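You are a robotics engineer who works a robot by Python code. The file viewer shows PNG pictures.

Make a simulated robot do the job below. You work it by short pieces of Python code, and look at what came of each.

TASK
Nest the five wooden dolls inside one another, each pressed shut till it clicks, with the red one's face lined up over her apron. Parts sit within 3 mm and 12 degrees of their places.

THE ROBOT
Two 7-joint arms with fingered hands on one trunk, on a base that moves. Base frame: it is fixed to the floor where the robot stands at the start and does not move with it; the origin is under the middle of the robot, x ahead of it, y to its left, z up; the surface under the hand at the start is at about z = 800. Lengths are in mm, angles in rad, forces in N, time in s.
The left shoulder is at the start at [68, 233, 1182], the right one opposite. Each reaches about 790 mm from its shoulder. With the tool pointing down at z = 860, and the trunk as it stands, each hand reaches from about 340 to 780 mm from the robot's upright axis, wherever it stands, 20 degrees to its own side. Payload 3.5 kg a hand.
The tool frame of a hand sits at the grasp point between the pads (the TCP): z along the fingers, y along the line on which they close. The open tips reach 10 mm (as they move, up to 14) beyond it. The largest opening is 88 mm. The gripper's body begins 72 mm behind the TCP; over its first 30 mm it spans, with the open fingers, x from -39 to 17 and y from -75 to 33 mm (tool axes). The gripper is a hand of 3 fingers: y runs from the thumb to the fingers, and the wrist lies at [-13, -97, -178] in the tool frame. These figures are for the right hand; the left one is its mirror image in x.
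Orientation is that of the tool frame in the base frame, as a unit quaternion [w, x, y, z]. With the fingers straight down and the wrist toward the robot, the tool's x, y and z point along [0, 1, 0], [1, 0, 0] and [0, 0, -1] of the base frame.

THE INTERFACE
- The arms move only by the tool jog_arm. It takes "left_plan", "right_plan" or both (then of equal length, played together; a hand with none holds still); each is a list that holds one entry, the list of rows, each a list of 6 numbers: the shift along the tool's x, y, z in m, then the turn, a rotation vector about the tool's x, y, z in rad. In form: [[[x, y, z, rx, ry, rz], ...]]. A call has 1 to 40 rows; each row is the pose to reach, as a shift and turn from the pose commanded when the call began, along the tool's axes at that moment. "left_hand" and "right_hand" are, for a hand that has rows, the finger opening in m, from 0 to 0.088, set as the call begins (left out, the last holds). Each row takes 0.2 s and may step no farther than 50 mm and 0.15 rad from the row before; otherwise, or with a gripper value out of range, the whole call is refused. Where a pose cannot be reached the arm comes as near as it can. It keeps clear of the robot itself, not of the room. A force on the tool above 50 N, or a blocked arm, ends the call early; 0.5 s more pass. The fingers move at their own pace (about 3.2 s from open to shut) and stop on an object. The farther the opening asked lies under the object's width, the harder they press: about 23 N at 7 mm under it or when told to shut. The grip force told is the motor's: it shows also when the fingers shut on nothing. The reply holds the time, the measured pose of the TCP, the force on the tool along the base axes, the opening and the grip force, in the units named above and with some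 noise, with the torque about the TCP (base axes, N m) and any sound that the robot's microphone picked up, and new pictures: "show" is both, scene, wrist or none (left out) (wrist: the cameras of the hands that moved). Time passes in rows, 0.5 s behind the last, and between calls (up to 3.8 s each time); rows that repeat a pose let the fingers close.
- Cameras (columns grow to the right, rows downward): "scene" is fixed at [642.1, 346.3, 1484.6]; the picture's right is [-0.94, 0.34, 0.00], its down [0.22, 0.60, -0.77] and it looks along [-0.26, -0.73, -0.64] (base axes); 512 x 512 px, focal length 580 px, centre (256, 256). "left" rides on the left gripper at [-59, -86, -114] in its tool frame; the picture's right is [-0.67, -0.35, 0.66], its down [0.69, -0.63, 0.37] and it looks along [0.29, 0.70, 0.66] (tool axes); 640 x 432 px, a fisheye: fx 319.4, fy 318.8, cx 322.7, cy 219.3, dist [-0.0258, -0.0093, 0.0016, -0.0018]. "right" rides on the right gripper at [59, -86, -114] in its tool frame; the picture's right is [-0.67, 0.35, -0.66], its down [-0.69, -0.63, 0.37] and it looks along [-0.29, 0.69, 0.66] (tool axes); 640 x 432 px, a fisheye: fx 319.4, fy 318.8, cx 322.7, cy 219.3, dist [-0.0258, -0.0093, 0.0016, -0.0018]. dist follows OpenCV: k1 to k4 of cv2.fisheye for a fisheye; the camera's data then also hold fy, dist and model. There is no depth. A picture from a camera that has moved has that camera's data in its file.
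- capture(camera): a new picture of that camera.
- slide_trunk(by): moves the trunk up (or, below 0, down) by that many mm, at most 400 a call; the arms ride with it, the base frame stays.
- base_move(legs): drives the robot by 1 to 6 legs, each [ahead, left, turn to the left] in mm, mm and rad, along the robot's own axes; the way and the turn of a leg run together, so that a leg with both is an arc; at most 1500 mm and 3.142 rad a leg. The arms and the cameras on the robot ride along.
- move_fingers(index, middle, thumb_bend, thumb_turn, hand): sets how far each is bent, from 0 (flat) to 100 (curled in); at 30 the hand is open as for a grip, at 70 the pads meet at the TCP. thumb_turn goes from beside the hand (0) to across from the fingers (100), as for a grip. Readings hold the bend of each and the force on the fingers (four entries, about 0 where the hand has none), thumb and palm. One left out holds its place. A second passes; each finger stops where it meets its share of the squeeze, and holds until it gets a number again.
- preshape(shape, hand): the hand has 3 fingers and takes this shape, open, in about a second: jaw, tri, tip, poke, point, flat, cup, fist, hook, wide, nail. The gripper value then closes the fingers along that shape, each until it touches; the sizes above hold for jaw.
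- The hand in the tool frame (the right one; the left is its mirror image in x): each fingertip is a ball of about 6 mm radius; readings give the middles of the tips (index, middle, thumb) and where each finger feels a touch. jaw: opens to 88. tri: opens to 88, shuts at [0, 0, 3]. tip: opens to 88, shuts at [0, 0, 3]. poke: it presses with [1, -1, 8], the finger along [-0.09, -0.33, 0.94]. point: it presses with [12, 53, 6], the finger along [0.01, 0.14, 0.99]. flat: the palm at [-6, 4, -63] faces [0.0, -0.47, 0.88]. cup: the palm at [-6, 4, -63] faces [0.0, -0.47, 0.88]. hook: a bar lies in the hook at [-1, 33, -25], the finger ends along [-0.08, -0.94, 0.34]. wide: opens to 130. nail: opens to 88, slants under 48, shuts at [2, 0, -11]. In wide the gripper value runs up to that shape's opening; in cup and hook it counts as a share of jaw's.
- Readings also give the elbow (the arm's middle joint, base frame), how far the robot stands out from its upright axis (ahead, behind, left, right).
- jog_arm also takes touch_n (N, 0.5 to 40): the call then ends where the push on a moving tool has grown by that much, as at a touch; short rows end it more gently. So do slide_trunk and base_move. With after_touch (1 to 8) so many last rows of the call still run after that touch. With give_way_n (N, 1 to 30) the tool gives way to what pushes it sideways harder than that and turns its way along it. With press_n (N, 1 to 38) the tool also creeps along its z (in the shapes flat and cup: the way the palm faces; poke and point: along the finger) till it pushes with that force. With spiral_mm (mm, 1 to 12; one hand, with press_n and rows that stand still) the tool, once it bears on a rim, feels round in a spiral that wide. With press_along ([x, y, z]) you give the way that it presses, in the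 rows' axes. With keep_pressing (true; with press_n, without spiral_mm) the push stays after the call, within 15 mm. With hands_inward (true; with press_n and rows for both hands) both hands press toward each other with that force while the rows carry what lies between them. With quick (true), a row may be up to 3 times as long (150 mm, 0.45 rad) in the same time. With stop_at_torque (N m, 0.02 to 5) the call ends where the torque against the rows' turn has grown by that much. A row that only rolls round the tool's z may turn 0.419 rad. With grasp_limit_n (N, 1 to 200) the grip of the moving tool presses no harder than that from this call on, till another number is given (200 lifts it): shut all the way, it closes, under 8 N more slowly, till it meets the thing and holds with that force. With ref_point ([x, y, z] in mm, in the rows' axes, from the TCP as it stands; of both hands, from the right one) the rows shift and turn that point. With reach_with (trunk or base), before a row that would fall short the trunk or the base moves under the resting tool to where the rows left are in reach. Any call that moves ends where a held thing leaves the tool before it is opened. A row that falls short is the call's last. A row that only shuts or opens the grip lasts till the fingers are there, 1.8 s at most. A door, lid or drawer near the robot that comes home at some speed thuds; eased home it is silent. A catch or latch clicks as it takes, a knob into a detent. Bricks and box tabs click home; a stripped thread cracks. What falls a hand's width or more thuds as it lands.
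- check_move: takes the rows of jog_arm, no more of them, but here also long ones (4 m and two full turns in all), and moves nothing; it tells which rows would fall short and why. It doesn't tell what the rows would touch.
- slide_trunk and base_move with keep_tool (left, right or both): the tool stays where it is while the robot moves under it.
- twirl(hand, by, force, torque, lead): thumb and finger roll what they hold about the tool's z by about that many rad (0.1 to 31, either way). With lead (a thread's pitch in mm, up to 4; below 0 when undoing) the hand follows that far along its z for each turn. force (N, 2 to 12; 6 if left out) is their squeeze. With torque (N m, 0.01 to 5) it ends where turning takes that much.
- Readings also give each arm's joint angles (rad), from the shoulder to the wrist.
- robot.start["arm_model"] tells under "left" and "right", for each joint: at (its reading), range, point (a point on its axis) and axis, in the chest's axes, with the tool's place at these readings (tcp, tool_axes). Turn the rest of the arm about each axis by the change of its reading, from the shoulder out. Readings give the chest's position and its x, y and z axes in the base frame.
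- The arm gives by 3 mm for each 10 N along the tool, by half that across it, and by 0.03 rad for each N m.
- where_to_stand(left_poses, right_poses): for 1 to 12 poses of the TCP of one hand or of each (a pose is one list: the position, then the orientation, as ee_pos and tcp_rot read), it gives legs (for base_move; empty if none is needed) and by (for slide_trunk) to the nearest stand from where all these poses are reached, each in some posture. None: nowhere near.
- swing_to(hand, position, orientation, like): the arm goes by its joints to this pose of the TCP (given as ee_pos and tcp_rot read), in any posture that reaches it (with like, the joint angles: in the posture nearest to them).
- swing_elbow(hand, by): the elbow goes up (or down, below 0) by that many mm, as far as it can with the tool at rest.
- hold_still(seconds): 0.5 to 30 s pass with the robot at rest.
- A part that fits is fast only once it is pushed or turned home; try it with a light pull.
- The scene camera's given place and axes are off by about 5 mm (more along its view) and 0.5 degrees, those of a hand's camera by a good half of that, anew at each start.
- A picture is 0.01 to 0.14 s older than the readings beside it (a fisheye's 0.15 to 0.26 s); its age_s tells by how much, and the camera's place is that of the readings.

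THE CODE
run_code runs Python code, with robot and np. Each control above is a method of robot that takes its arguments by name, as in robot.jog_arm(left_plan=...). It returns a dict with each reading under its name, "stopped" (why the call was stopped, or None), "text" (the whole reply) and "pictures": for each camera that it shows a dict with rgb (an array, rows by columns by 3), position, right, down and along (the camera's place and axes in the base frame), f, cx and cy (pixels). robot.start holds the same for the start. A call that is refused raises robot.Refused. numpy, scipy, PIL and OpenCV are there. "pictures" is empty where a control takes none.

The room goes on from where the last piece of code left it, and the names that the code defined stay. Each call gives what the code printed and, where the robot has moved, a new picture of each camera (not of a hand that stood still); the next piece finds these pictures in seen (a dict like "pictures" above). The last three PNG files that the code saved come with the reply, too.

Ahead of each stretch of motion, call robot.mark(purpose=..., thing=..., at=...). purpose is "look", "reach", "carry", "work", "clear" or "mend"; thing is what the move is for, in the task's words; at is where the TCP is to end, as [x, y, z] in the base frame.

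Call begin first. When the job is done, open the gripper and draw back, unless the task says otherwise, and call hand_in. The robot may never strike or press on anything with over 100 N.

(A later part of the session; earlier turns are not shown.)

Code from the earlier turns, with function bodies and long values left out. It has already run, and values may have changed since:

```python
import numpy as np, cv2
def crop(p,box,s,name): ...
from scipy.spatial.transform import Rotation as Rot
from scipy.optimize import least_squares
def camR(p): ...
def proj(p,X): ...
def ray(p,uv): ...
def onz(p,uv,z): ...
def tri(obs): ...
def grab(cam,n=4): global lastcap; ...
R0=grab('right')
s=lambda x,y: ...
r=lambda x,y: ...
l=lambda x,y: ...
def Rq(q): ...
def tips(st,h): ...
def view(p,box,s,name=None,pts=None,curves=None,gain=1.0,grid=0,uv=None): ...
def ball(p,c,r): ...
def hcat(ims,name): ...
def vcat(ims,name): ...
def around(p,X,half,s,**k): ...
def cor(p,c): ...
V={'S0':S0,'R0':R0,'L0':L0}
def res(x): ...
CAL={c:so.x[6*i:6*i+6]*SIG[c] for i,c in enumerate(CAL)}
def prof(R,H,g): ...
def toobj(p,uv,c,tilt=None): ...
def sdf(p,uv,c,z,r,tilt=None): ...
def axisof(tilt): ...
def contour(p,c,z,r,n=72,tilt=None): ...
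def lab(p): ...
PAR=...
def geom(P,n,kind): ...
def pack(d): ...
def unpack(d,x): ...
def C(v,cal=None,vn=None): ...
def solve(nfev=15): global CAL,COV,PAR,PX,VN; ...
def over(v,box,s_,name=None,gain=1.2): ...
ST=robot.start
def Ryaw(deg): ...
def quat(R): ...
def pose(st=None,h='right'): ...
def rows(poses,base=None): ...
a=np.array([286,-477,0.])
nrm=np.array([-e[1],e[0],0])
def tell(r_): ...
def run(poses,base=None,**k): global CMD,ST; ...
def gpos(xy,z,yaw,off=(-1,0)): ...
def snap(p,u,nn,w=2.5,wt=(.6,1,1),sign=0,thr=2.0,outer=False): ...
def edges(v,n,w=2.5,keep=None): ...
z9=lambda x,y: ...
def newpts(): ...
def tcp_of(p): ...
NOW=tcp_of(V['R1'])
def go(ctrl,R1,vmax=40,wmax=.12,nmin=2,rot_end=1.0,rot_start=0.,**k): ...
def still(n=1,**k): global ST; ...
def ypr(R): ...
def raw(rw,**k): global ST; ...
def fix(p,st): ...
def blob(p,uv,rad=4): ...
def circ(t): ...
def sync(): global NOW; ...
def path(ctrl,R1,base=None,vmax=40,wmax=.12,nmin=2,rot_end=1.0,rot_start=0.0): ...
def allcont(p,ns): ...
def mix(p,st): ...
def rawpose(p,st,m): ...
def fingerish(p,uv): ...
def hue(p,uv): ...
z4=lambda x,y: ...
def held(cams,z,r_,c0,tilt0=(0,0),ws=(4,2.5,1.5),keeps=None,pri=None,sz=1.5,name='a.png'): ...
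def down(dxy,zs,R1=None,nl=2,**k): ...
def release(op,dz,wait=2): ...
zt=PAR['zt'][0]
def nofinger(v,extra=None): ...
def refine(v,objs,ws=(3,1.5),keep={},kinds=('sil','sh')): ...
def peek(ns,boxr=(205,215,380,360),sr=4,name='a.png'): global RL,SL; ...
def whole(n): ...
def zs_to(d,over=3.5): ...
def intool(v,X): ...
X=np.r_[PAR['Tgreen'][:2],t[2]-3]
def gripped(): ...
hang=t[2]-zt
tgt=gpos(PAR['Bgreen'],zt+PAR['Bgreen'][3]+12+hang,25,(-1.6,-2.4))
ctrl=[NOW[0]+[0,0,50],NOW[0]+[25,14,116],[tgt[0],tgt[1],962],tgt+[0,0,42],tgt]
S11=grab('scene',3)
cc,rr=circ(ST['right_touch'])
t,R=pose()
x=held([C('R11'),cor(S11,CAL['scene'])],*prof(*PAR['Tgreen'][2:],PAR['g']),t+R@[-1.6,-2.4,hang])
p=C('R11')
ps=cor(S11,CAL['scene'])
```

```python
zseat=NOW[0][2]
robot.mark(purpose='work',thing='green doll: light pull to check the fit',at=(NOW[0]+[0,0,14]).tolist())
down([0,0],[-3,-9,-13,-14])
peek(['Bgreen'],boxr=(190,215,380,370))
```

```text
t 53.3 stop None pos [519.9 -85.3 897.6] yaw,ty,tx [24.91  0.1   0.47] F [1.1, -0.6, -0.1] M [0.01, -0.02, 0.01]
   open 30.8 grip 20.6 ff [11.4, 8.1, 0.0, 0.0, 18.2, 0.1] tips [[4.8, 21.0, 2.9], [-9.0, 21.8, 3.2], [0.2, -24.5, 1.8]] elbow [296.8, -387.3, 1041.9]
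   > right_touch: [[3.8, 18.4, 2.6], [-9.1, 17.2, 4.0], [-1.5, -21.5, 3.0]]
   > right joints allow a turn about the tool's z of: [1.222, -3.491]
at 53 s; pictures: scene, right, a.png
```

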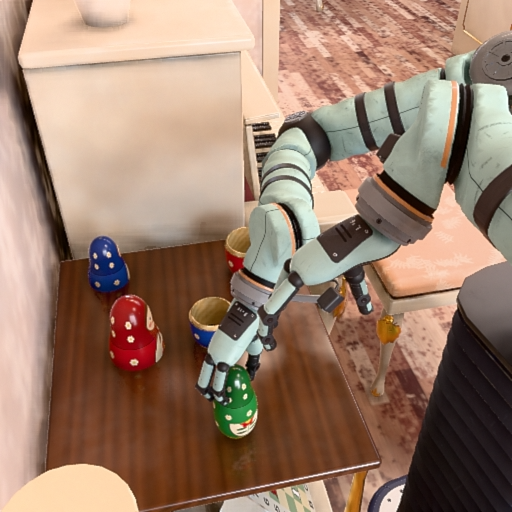

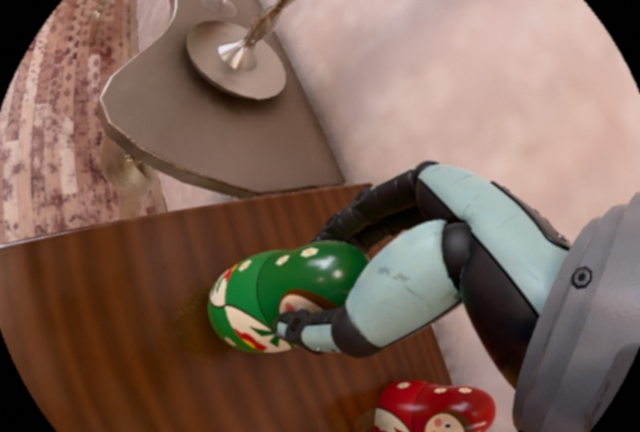

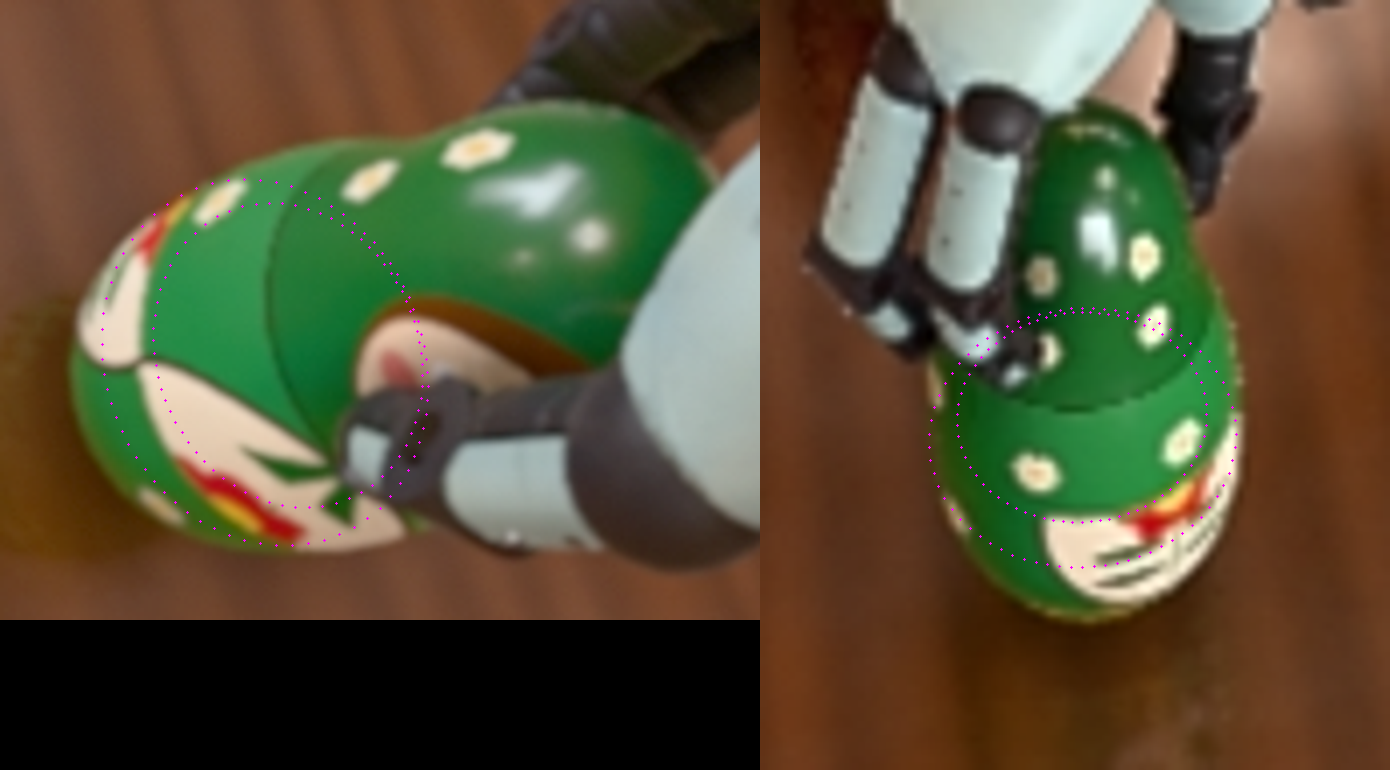

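```python
tgt=gpos(PAR['Bblue'],zseat+PAR['Bblue'][3]+8,4,(-1.8,-2.2))
robot.mark(purpose='carry',thing='green doll into the blue bottom',at=tgt.tolist())
go([NOW[0]+[-3,-25,62],tgt+[0,0,24],tgt],4,vmax=36,rot_start=.2)
V['R12']=mix(grab('right',3),ST); S12=grab('scene',3)
E=refine('R12',['Bblue'],keep={'Bblue':lambda e:e[:,0]<210},kinds=('sh','in'))
cc,rr=circ(ST['right_touch']); t,R=pose(); print(cc,t+R@cc)
x=held([C('R12'),cor(S12,CAL['scene'])],*whole('green'),t+R@[-1.8,-2.2,hang+.5])
print(PAR['Bblue'][:2]-x[:2])
p=C('R12'); ps=cor(S12,CAL['scene'])
hcat([view(p,(175,235,340,380),5,uv=allcont(p,['Bblue']),gain=1.3),view(ps,(175,250,245,355),8,uv=allcont(ps,['Bblue']))],'b.png')
```

```text
rows 12 to [ 499.87 -258.43  950.43]
t 55.8 stop None pos [ 500.6 -259.5  952.3] yaw,ty,tx [ 4.13 -0.09 -0.24] F [-0.2, 0.5, -0.8] M [-0.01, 0.01, -0.03]
   open 30.7 grip 19.9 ff [11.3, 8.0, 0.1, 0.1, 18.2, 0.1] tips [[4.8, 21.0, 2.9], [-9.0, 21.8, 3.2], [0.2, -24.5, 1.8]] elbow [212.7, -494.3, 1113.1]
   > right_touch: [[4.8, 18.0, 2.9], [-8.7, 17.5, 4.5], [-0.8, -22.5, 2.7]]
   > right joints allow a turn about the tool's z of: [1.047, -2.269]
view shift [ 0.54  0.08  0.19  0.03 -0.31  0.1 ] [ 0.17 -0.25  0.11] {('Bblue', 'in'): (25, np.float64(0.27)), ('Bblue', 'sh'): (26, np.float64(0.37))}
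[-1.23 -1.8   3.37] [ 498.89 -260.87  948.94]
base [ 497.43 -262.47  910.54] tilt deg [0.88 1.07] sd [0.18 0.17 0.37 0.47 0.35] [81, 81]
[0.37 2.09]
at 56 s; pictures: scene, right, a.png, b.png
```

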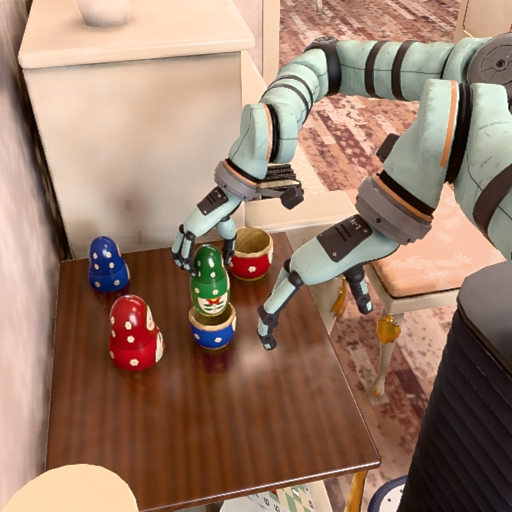

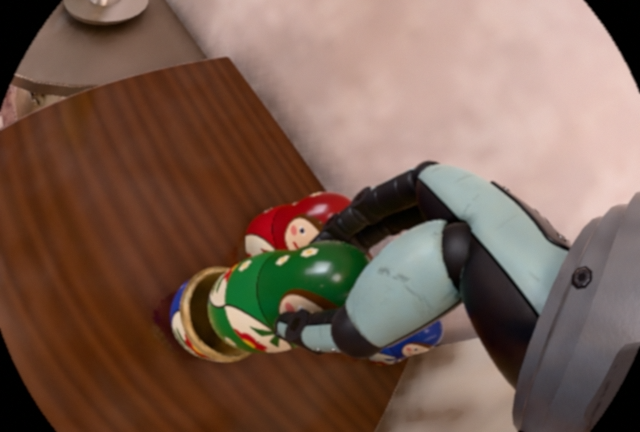

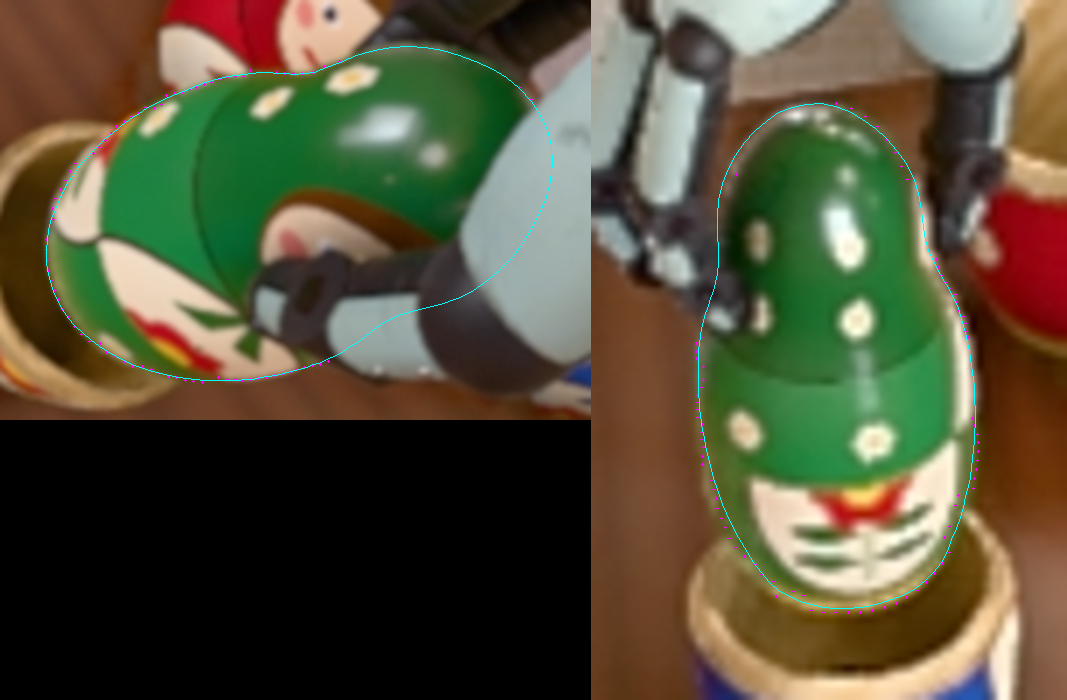

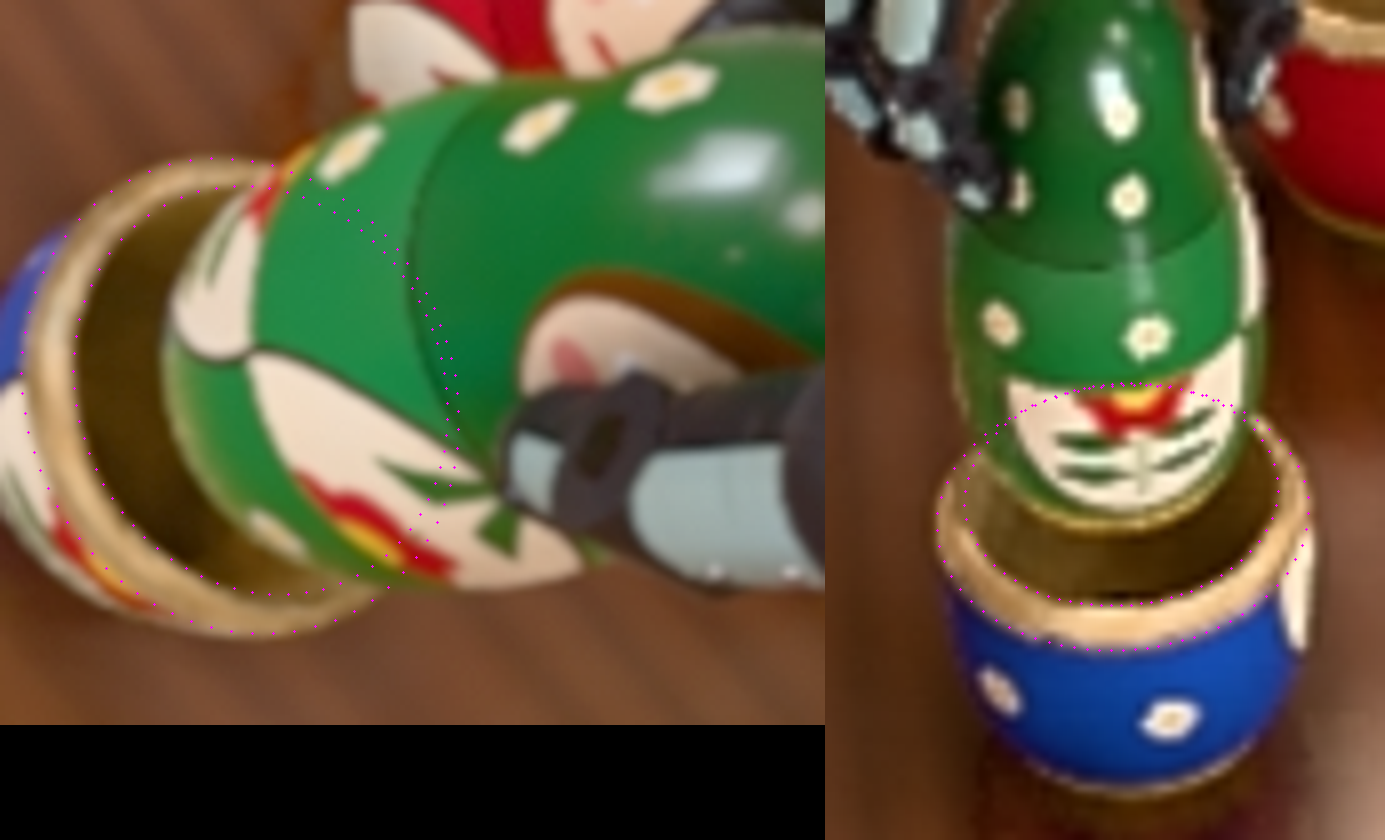

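```python
d=NOW[0][2]-(zseat+4)
robot.mark(purpose='carry',thing='green doll into the blue bottom',at=(NOW[0]+[.4,1.7,-d]).tolist())
down([.4,1.7],zs_to(d,4.5),touch_n=2.5)
peek(['Bblue'],boxr=(190,215,380,370))
```

```text
t 60.0 stop stopped in row 19 (right hand): the force on the tool changed by as much as was asked; the commanded pose now lies on the row's line, as far along as the tool got pos [ 500.9 -256.1  888.8] yaw,ty,tx [ 4.13 -0.09 -0.24] F [-0.6, 0.5, 1.2] M [-0.01, 0.04, 0.01]
   open 30.6 grip 19.6 ff [11.3, 8.0, 0.0, 0.0, 19.1, 0.1] tips [[5.2, 20.6, 3.1], [-9.6, 22.2, 3.8], [0.2, -24.5, 1.8]] elbow [210.8, -485.0, 1078.7]
   > right_touch: [[5.1, 17.9, 3.4], [-8.6, 18.4, 3.9], [-1.2, -21.8, 2.4]]
   > right joints allow a turn about the tool's z of: [1.047, -5.061]
   > stopped in row 19 (right hand): the force on the tool changed by as much as was asked; the commanded pose now lies on the row's line, as far along as the tool got
at 60 s; pictures: scene, right, a.png
```

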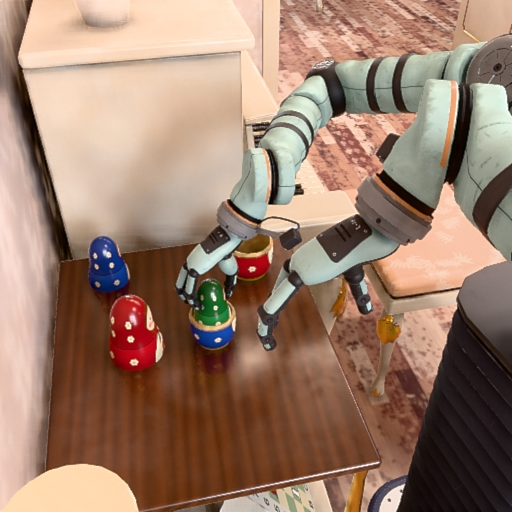

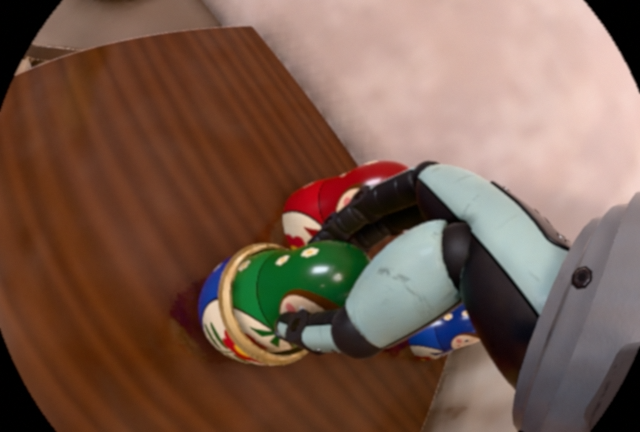

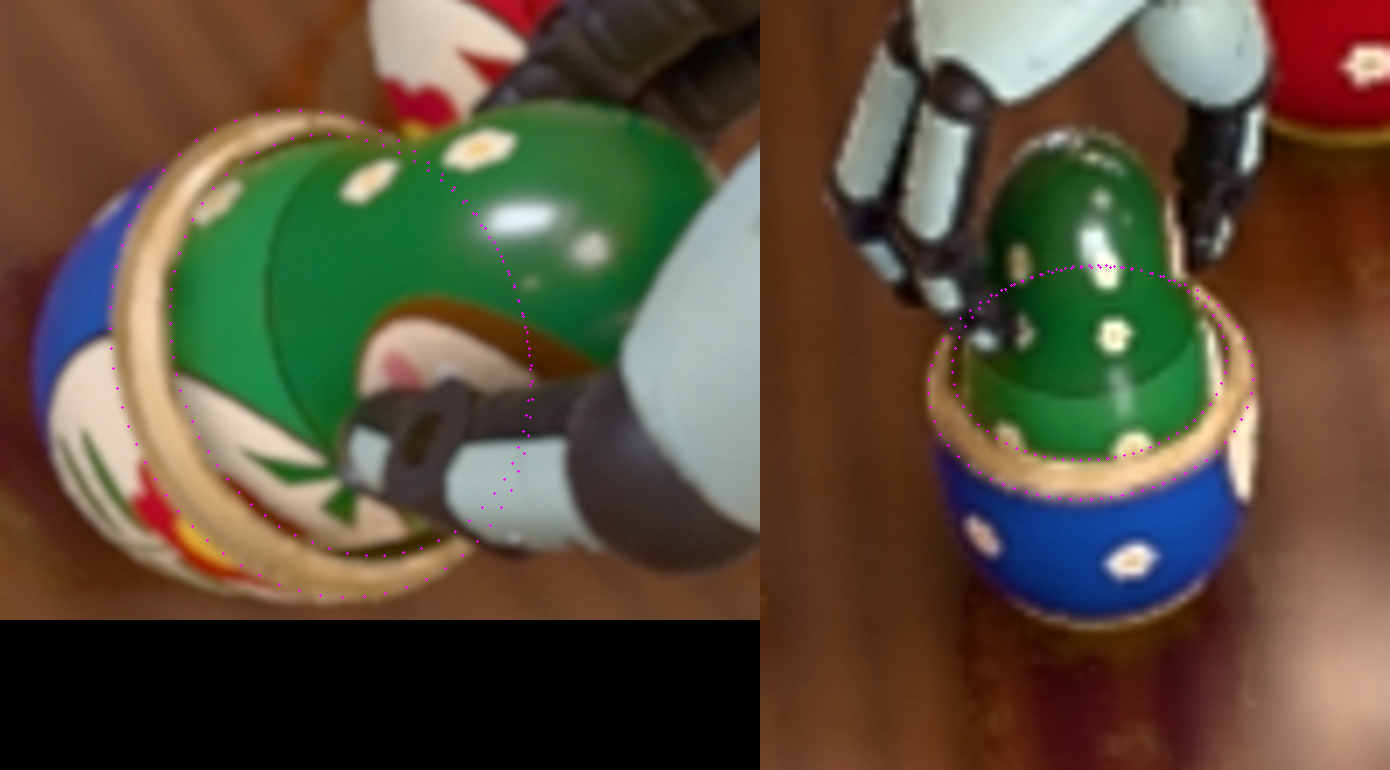

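```python
def hline(p,uv):
    d=ray(p,uv)[:,:2]; d/=np.linalg.norm(d,axis=1,keepdims=True); return p['position'][:2],d
o1,d1=hline(C('S0'),[(240.5,55),(244,198)]); o2,d2=hline(C('R0'),[(280,395),(400,403),(500,402)]); print(d1,d2)
t_=np.linalg.solve(np.c_[d1.mean(0),-d2.mean(0)],o2-o1); PE=o1+t_[0]*d1.mean(0); print('piano front edge',PE,(PE-a[:2])@nrm[:2])
print('lid corner',tri([(C('S0'),np.array([18,60.])),(C('R0'),np.array([558,130.]))]))
AM=robot.start['arm_model']['right']
def fk(q,st):
    Rm=np.eye(3); tt=np.zeros(3); pts=[]
    for i in range(7):
        pt=np.array(AM['point'][i]); ax=np.array(AM['axis'][i]); pts.append(Rm@pt+tt)
        Ri=Rot.from_rotvec(ax/np.linalg.norm(ax)*(q[i]-AM['at'][i])).as_matrix(); tt=tt+Rm@(pt-Ri@pt); Rm=Rm@Ri
    pts.append(Rm@AM['tcp']+tt); Ch=np.array(st['chest axes']).T
    return np.array(pts)@Ch.T+st['chest position'],Ch@Rm@np.array(AM['tool_axes']).T
q0=np.array(ST['right_joint angles']); print(q0,fk(q0,ST)[0],NOW[0])
lo,hi=np.array(AM['range']).T
def ik(p_,R_,q0,ez=None):
    def f(q):
        P,Rr=fk(q,ST); return np.r_[P[-1]-p_,300*Rot.from_matrix(Rr@R_.T).as_rotvec(),(q-q0)*.5,[] if ez is None else [(P[3][2]-ez)*.2]]
    so=least_squares(f,np.clip(q0,lo+.01,hi-.01),bounds=(lo,hi)); return so.x,np.abs(so.fun[:6]).max()
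clr=lambda P:(P[:,:2]-PE)@nrm[:2]
for yaw in (-20,-30,-40):
    q=q0
    for p_,y_ in (([500,-257,940],4),([565,-360,950],yaw*.7),([630,-457,930],yaw),([630,-457,852],yaw)):
        q,e_=ik(np.array(p_),Ryaw(y_),q); P,_=fk(q,ST); print(yaw,p_,round(e_,1),'elbow',P[3],'wrist',P[5],'clear',clr(P)[3:],q)
view(R0,(200,100,640,432),3,'a.png',grid=20)
```

```text
[[-0.32 -0.95]
 [-0.32 -0.95]] [[ 0.38 -0.93]
 [ 0.37 -0.93]
 [ 0.34 -0.94]]
piano front edge [ 356.09 -520.17] -32.99506668803751
lid corner (array([ 687.44, -555.05, 1168.24]), [array([ 0. , -2.4]), array([-2.2, -0. ])])
[ 0.74  1.16 -0.76  2.04  1.12 -1.38  1.35] [[  46.55 -173.3  1161.27]
 [  60.57 -239.1  1164.66]
 [  97.49 -317.45 1139.15]
 [ 209.08 -487.16 1075.55]
 [ 285.82 -430.09 1066.79]
 [ 401.95 -274.32 1067.58]
 [ 435.1  -272.07 1023.72]
 [ 498.15 -255.4   889.9 ]] [ 500.9 -256.1  888.8]
-20 [500, -257, 940] 0.0 elbow [ 215.18 -492.38 1104.75] wrist [ 404.23 -276.39 1117.86] clear [  7.92  76.18 248.1  254.99 280.63] [ 0.84  1.23 -0.72  2.08  1.29 -1.46  1.38]
-20 [565, -360, 950] 0.0 elbow [ 219.28 -492.33 1115.56] wrist [ 467.92 -348.84 1127.86] clear [  8.54  51.26 185.21 181.75 187.67] [ 0.88  1.24 -0.69  1.74  1.31 -1.45  1.36]
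-20 [630, -457, 930] 0.0 elbow [ 249.2  -468.73 1104.41] wrist [ 534.62 -435.76 1107.86] clear [ 36.06  41.46 108.42 101.54 100.66] [ 0.96  1.12 -0.69  1.22  1.3  -1.26  1.  ]
-20 [630, -457, 852] 0.0 elbow [ 250.76 -455.05 1070.05] wrist [ 534.62 -435.76 1029.86] clear [ 49.83  50.59 108.42 101.54 100.65] [ 0.89  1.02 -0.73  1.11  1.16 -1.07  0.95]
-30 [500, -257, 940] 0.0 elbow [ 215.18 -492.38 1104.75] wrist [ 404.23 -276.39 1117.86] clear [  7.92  76.18 248.1  254.99 280.63] [ 0.84  1.23 -0.72  2.08  1.29 -1.46  1.38]
-30 [565, -360, 950] 0.0 elbow [ 225.84 -487.99 1114.54] wrist [ 470.01 -337.1  1127.86] clear [ 13.74  59.05 197.13 189.69 187.67] [ 0.9   1.22 -0.72  1.75  1.3  -1.55  1.54]
-30 [630, -457, 930] 0.0 elbow [ 255.83 -463.6  1105.47] wrist [ 539.76 -419.52 1107.86] clear [ 42.07  51.16 125.22 112.82 100.66] [ 0.99  1.11 -0.73  1.23  1.23 -1.37  1.26]
-30 [630, -457, 852] 0.0 elbow [ 257.13 -450.14 1071.66] wrist [ 539.76 -419.52 1029.86] clear [ 55.57  60.03 125.22 112.82 100.65] [ 0.92  1.01 -0.77  1.12  1.09 -1.18  1.22]
-40 [500, -257, 940] 0.0 elbow [ 215.18 -492.38 1104.75] wrist [ 404.23 -276.39 1117.86] clear [  7.92  76.18 248.1  254.99 280.63] [ 0.84  1.23 -0.72  2.08  1.29 -1.46  1.38]
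-40 [565, -360, 950] 0.0 elbow [ 233.33 -482.77 1113.5 ] wrist [ 473.51 -325.69 1127.86] clear [ 19.95  67.44 208.91 197.59 187.67] [ 0.93  1.2  -0.74  1.75  1.3  -1.66  1.7 ]
-40 [630, -457, 930] 0.0 elbow [ 264.94 -455.84 1106.27] wrist [ 547.64 -404.42 1107.86] clear [ 51.02  62.58 141.27 123.72 100.65] [ 1.03  1.08 -0.76  1.22  1.2  -1.49  1.49]
-40 [630, -457, 852] 0.0 elbow [ 266.11 -442.32 1073.14] wrist [ 547.64 -404.42 1029.86] clear [ 64.57  71.39 141.27 123.72 100.65] [ 0.95  0.99 -0.81  1.11  1.06 -1.29  1.47]
at 60 s; pictures: a.png
```

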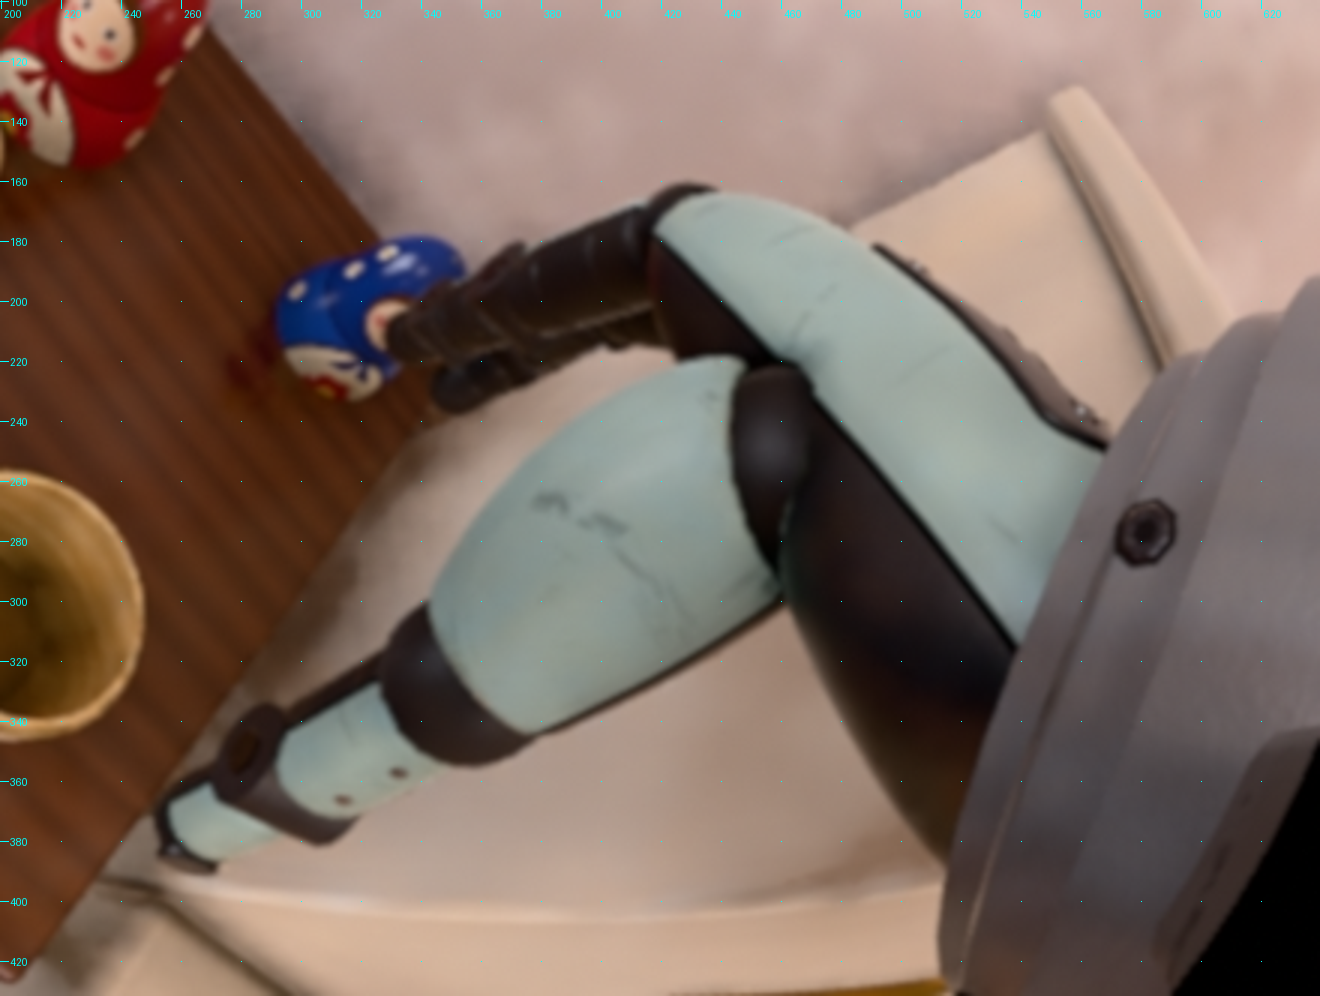

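```python
robot.mark(purpose='clear',thing='green doll',at=(NOW[0]+[0,0,48]).tolist())
release(.074,48,wait=3)
tgt=gpos(PAR['Tblue'],zt+.54*PAR['Tblue'][3]+3.2,-38,(-1.4,-1.6))
ctrl=[NOW[0]+[8,-14,14],[tgt[0],tgt[1],945],tgt+[0,0,50],tgt]
print(robot.check_move(right_plan=[rows(path(ctrl,Ryaw(-38),NOW,38,rot_end=.6))])['text'][:60])
robot.mark(purpose='reach',thing='blue top',at=tgt.tolist())
go(ctrl,-38,vmax=38,wmax=.135,rot_end=.6)
V['R13']=mix(grab('right',3),ST)
E=refine('R13',['Tblue','Tred'],ws=(4,2,1.5),keep={'Tblue':nofinger('R13')})
t,R=pose(); X=np.r_[PAR['Tblue'][:2],t[2]-3]; print(R.T@(X-t),intool('R13',X))
peek(['Tblue'],boxr=(190,205,400,375))
```

```text
t 62.9 stop None pos [ 501.4 -256.9  936.4] yaw,ty,tx [ 4.13 -0.09 -0.24] F [-0.5, 0.0, 1.3] M [0.0, 0.01, -0.01]
   open 74.5 grip 0.1 ff [0.0, 0.1, 0.0, 0.1, 0.0, 0.0] tips [[5.6, 43.5, 3.2], [-9.7, 43.2, 3.5], [0.3, -44.2, 1.4]] elbow [213.5, -490.8, 1105.1]
   > right joints allow a turn about the tool's z of: [1.047, -2.443]
every row is in reach
right fingertips at the last pose, as 
rows 19 to [ 632.34 -457.09  852.91]
t 66.8 stop None pos [ 632.9 -456.   852. ] yaw,ty,tx [-37.79  -0.05  -0.1 ] F [-0.2, -0.2, 0.9] M [-0.01, 0.02, 0.0]
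   open 74.5 grip 0.1 ff [0.0, 0.0, 0.1, 0.0, 0.1, 0.0] tips [[5.6, 43.5, 3.2], [-9.7, 43.2, 3.5], [0.3, -44.2, 1.4]] elbow [263.7, -440.3, 1071.7]
   > right joints allow a turn about the tool's z of: [0.873, -1.222]
view shift [ 0.04  1.1   0.42  0.45 -0.13 -0.22] [-0.47 -0.26 -0.36] {('Tblue', 'sil'): (31, np.float64(0.15)), ('Tred', 'sil'): (14, np.float64(0.13))}
[-2.59 -1.39  3.  ] [-0.99 -1.22  2.68]
at 67 s; pictures: scene, right, a.png
```

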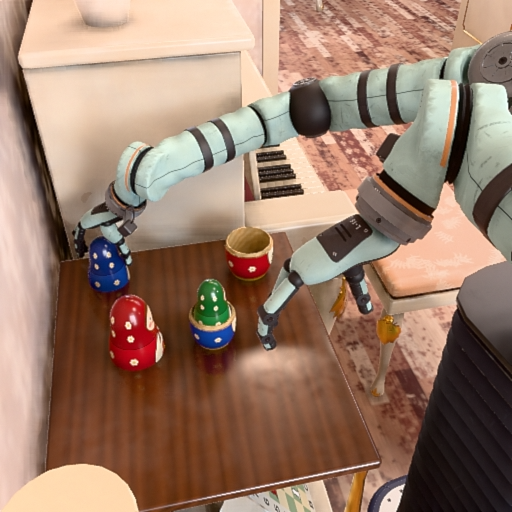

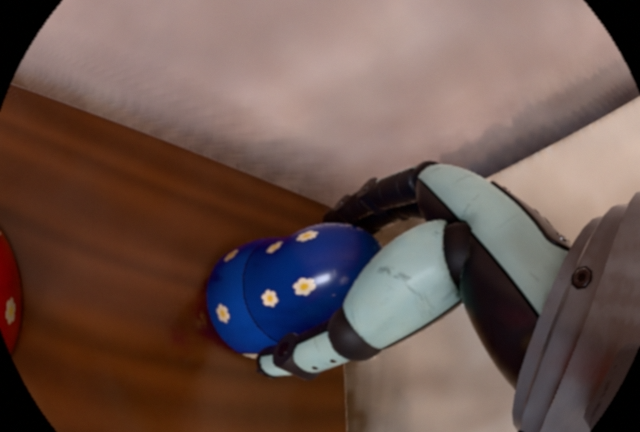

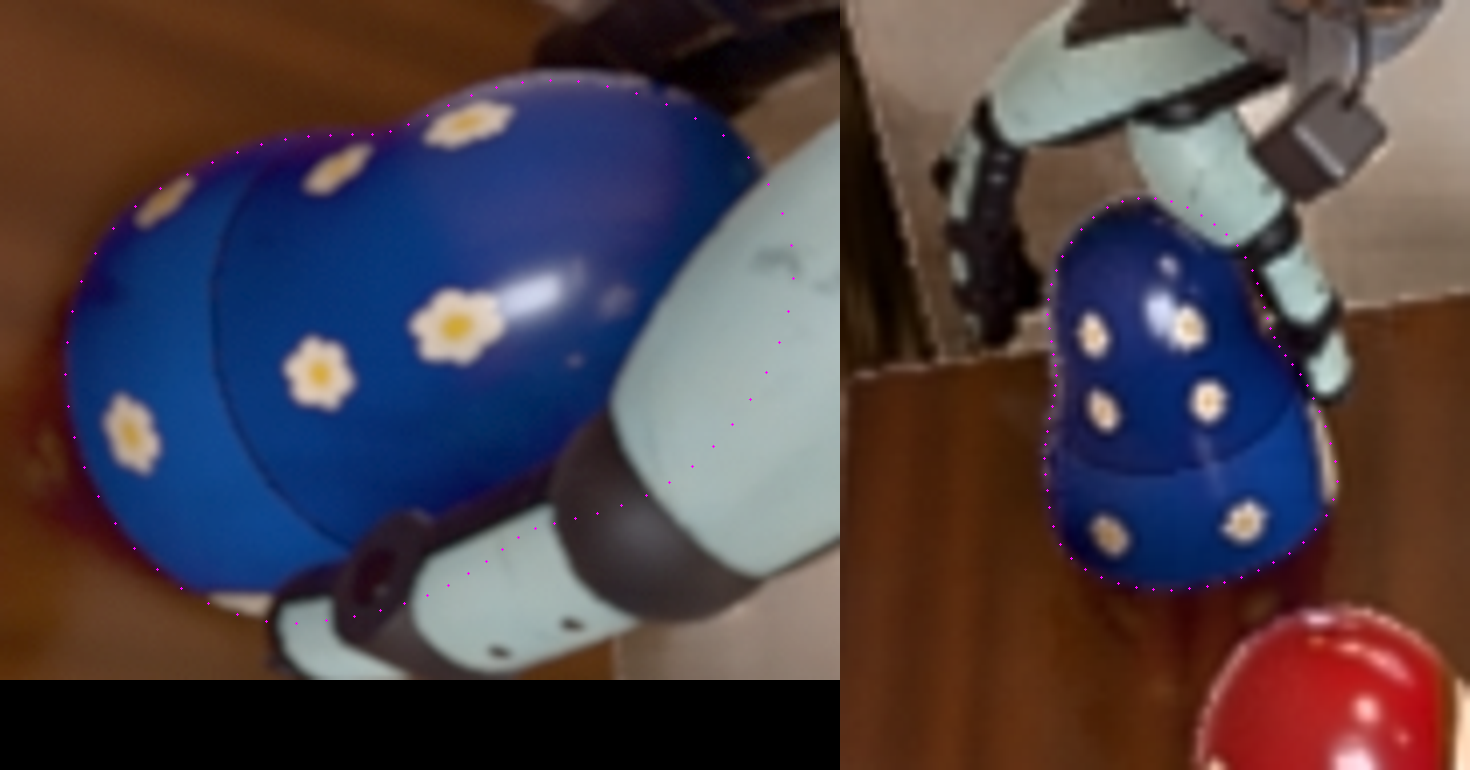

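```python
raw([[0,0,0,0,0,0]]*6,right_hand=0.0,grasp_limit_n=20)
assert gripped()
cc,rr=circ(ST['right_touch']); t,R=pose(); print(cc,rr,t+R@cc); hang=t[2]-zt
tgt=gpos(PAR['Bblue'],zt+PAR['Bblue'][3]+14+hang,-36,(-1.5,-2.))
ctrl=[NOW[0]+[0,0,45],NOW[0]+[-45,70,140],[tgt[0],tgt[1],998],tgt+[0,0,50],tgt]
pp=path(ctrl,Ryaw(-36),NOW,38); print(np.array([p for p,_ in pp]).T)
tx=robot.check_move(right_plan=[rows(pp)])['text']; print(tx[:80]); assert tx.startswith('every')
robot.mark(purpose='carry',thing='blue top onto the blue bottom',at=tgt.tolist())
go(ctrl,-36,vmax=38,rot_end=.7)
V['R14']=mix(grab('right',3),ST); S14=grab('scene',3)
E=refine('R14',['Bblue','Tred'],keep={'Bblue':lambda e:e[:,0]<215,'Tred':nofinger('R14')})
cc,rr=circ(ST['right_touch']); t,R=pose(); print(cc,t+R@cc)
x=held([C('R14'),cor(S14,CAL['scene'])],*prof(*PAR['Tblue'][2:],PAR['g']),t+R@[-1.5,-2.,hang])
print(PAR['Bblue'][:2]-x[:2])
p=C('R14'); ps=cor(S14,CAL['scene'])
hcat([view(p,(175,235,340,380),5,uv=allcont(p,['Bblue']),gain=1.3),view(ps,(175,250,245,355),8,uv=allcont(ps,['Bblue']))],'b.png')
```

```text
t 69.6 stop None pos [ 632.9 -456.   852.4] yaw,ty,tx [-37.79  -0.15  -0.05] F [-0.5, -0.1, 0.1] M [0.02, -0.01, 0.02]
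   open 40.8 grip 20.4 ff [12.5, 7.4, 0.0, 0.0, 18.9, 0.0] tips [[5.9, 28.3, 2.7], [-8.8, 28.0, 2.9], [0.7, -28.5, 2.4]] elbow [263.7, -440.3, 1071.7]
   > left_mean force: [-0.12, -0.14, -0.02]
   > right_mean force: [0.02, -0.19, 0.24]
   > right_touch: [[5.2, 24.9, 4.0], [-7.8, 24.9, 2.7], [-0.7, -25.3, 3.7]]
   > right joints allow a turn about the tool's z of: [0.873, -1.222]
[-1.3   0.22  3.47] 25.52428415784716 [ 632.28 -457.16  848.93]
[[ 632.84  631.85  628.05  620.18  608.5   592.71  573.63  553.62  534.56  517.47  503.02  500.3   500.3   500.3   500.3   500.3   500.3   500.3
   500.3   500.3 ]
 [-455.9  -454.36 -448.45 -436.22 -418.06 -394.09 -365.9  -336.86 -309.48 -284.98 -264.25 -260.34 -260.34 -260.34 -260.34 -260.34 -260.34 -260.34
  -260.34 -260.34]
 [ 857.13  872.    894.73  921.47  948.75  971.95  986.99  994.02  995.65  995.21  991.02  972.05  955.28  942.77  934.08  928.58  925.56  924.24
   923.87  923.83]]
every row is in reach
right fingertips at the last pose, as now bent (base frame
rows 20 to [ 500.3  -260.34  923.83]
t 73.8 stop None pos [ 501.9 -262.5  925.2] yaw,ty,tx [-36.25  -0.1    0.05] F [0.1, -0.6, 0.4] M [-0.03, -0.02, 0.0]
   open 40.4 grip 19.7 ff [12.4, 7.2, 0.0, 0.0, 18.6, 0.1] tips [[5.9, 28.3, 2.7], [-8.8, 28.0, 2.9], [0.7, -28.5, 2.4]] elbow [260.3, -454.1, 1102.4]
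   > right_touch: [[4.8, 25.2, 4.3], [-8.2, 25.0, 2.9], [-1.3, -25.2, 3.2]]
   > right joints allow a turn about the tool's z of: [0.349, -3.142]
view shift [ 0.45  0.38  0.2  -0.27  0.3   0.65] [-0.18 -0.29  0.01] {('Bblue', 'sh'): (23, np.float64(0.29)), ('Tred', 'sil'): (70, np.float64(0.27))}
[-1.32  0.37  3.47] [ 501.43 -263.78  921.73]
base [ 499.19 -263.46  873.5 ] tilt deg [-0.34  0.15] sd [0.15 0.26 0.53 0.74 0.41] [61, 65]
[-1.39  3.09]
at 74 s; pictures: scene, right, a.png, b.png
```

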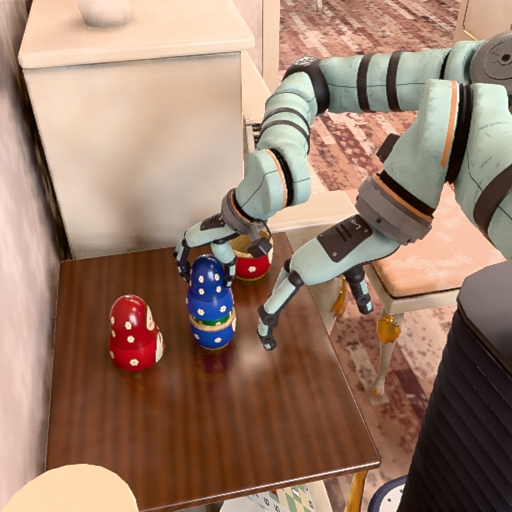

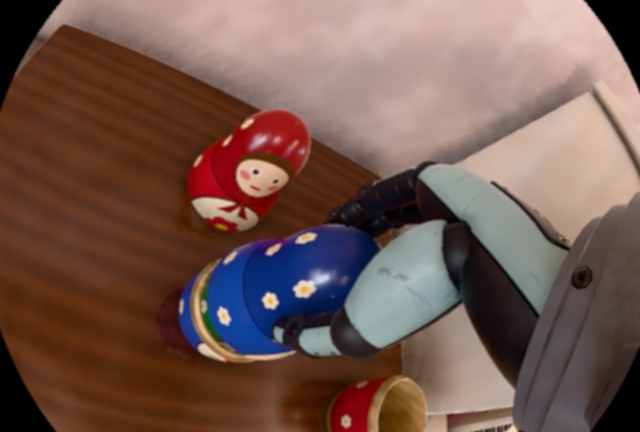

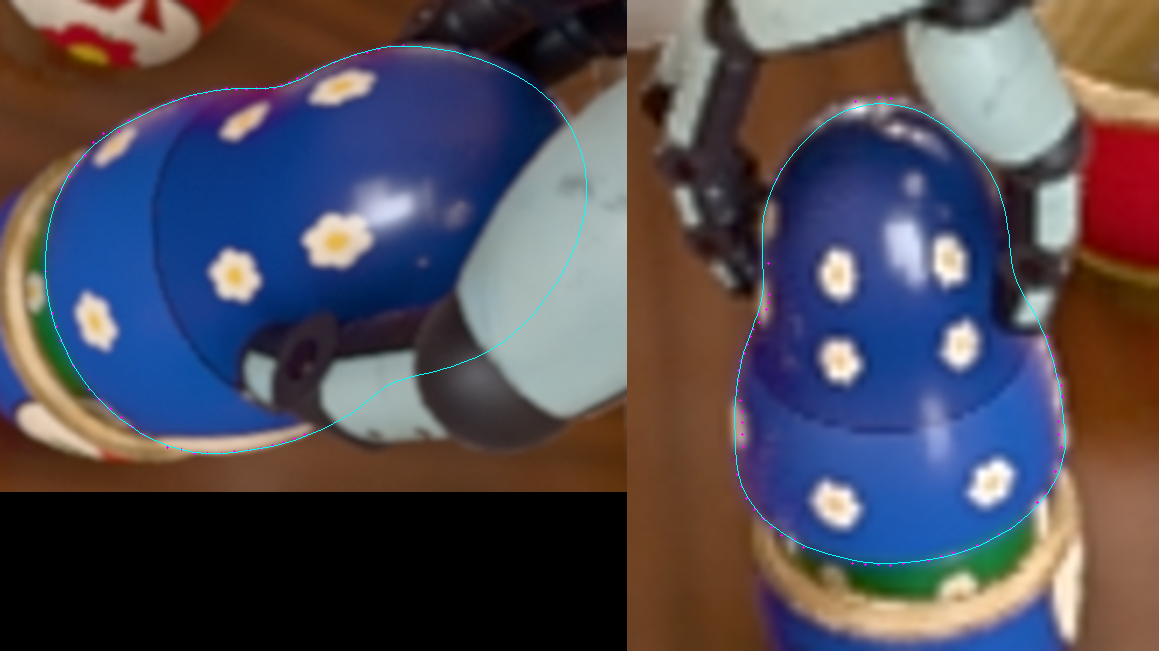

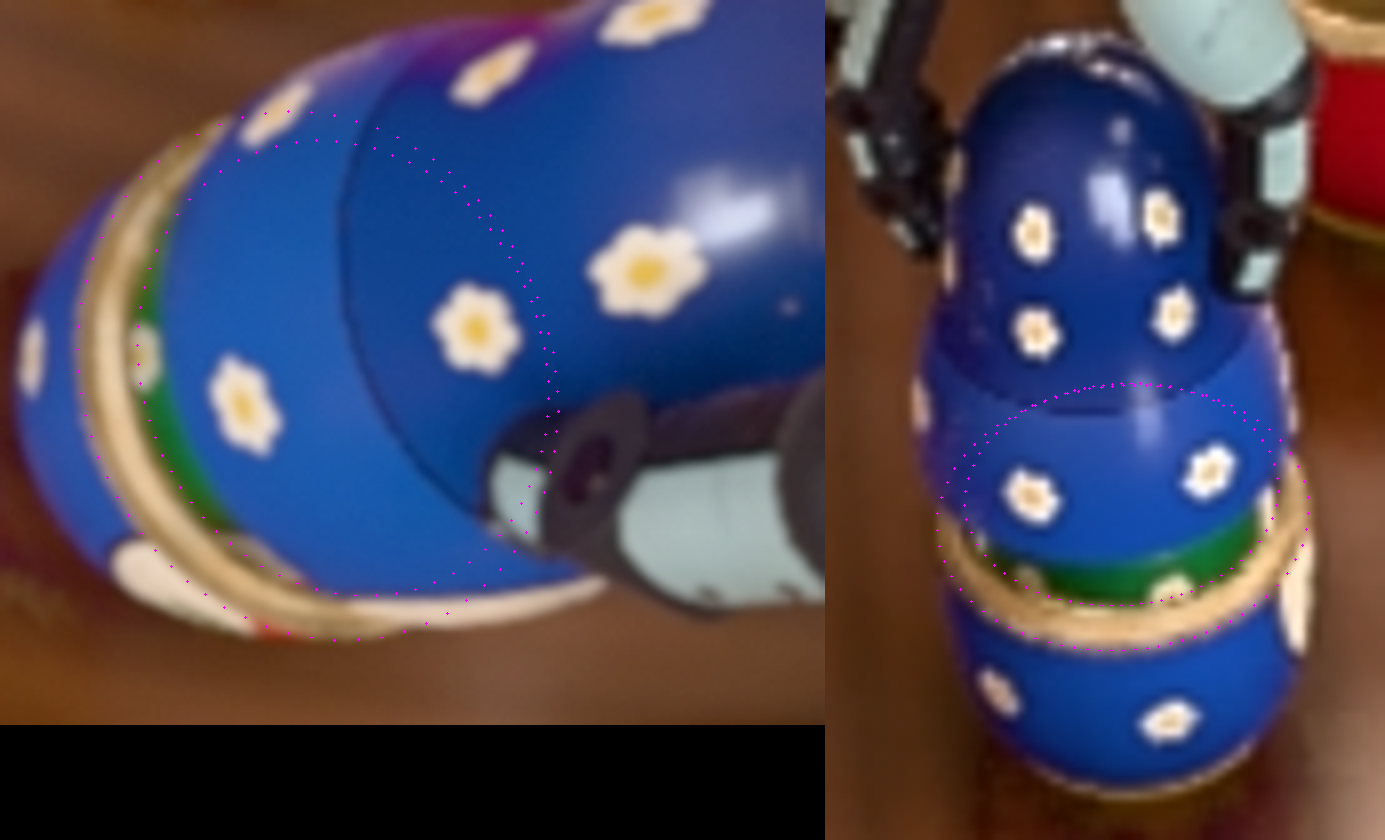

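```python
robot.mark(purpose='work',thing='blue top: press shut till it clicks',at=(NOW[0]+[-1.4,2.4,-21]).tolist())
down([-1.4,2.4],[2,5.5,10,13,15,16.5,18,19.5,21,22.3,23.6,24.9,26.2],touch_n=5)
peek([],boxr=(180,205,390,380))
```

```text
t 76.7 stop stopped in row 12 (right hand): the force on the tool changed by as much as was asked; the commanded pose now lies on the row's line, as far along as the tool got pos [ 498.4 -258.5  902.9] yaw,ty,tx [-36.25  -0.05   0.15] F [-0.5, 0.4, 0.2] M [0.03, -0.01, -0.03]
   open 40.4 grip 20.2 ff [12.7, 7.1, 0.1, 0.1, 19.0, 0.0] tips [[5.9, 28.3, 2.7], [-8.8, 28.0, 2.9], [1.1, -28.1, 2.3]] elbow [259.4, -454.8, 1088.2]
   > right_touch: [[4.8, 24.9, 4.8], [-8.1, 25.4, 3.3], [-0.6, -24.9, 2.5]]
   > right joints allow a turn about the tool's z of: [0.349, -3.491]
   > heard: snap
   > stopped in row 12 (right hand): the force on the tool changed by as much as was asked; the commanded pose now lies on the row's line, as far along as the tool got
at 77 s; pictures: scene, right, a.png
```

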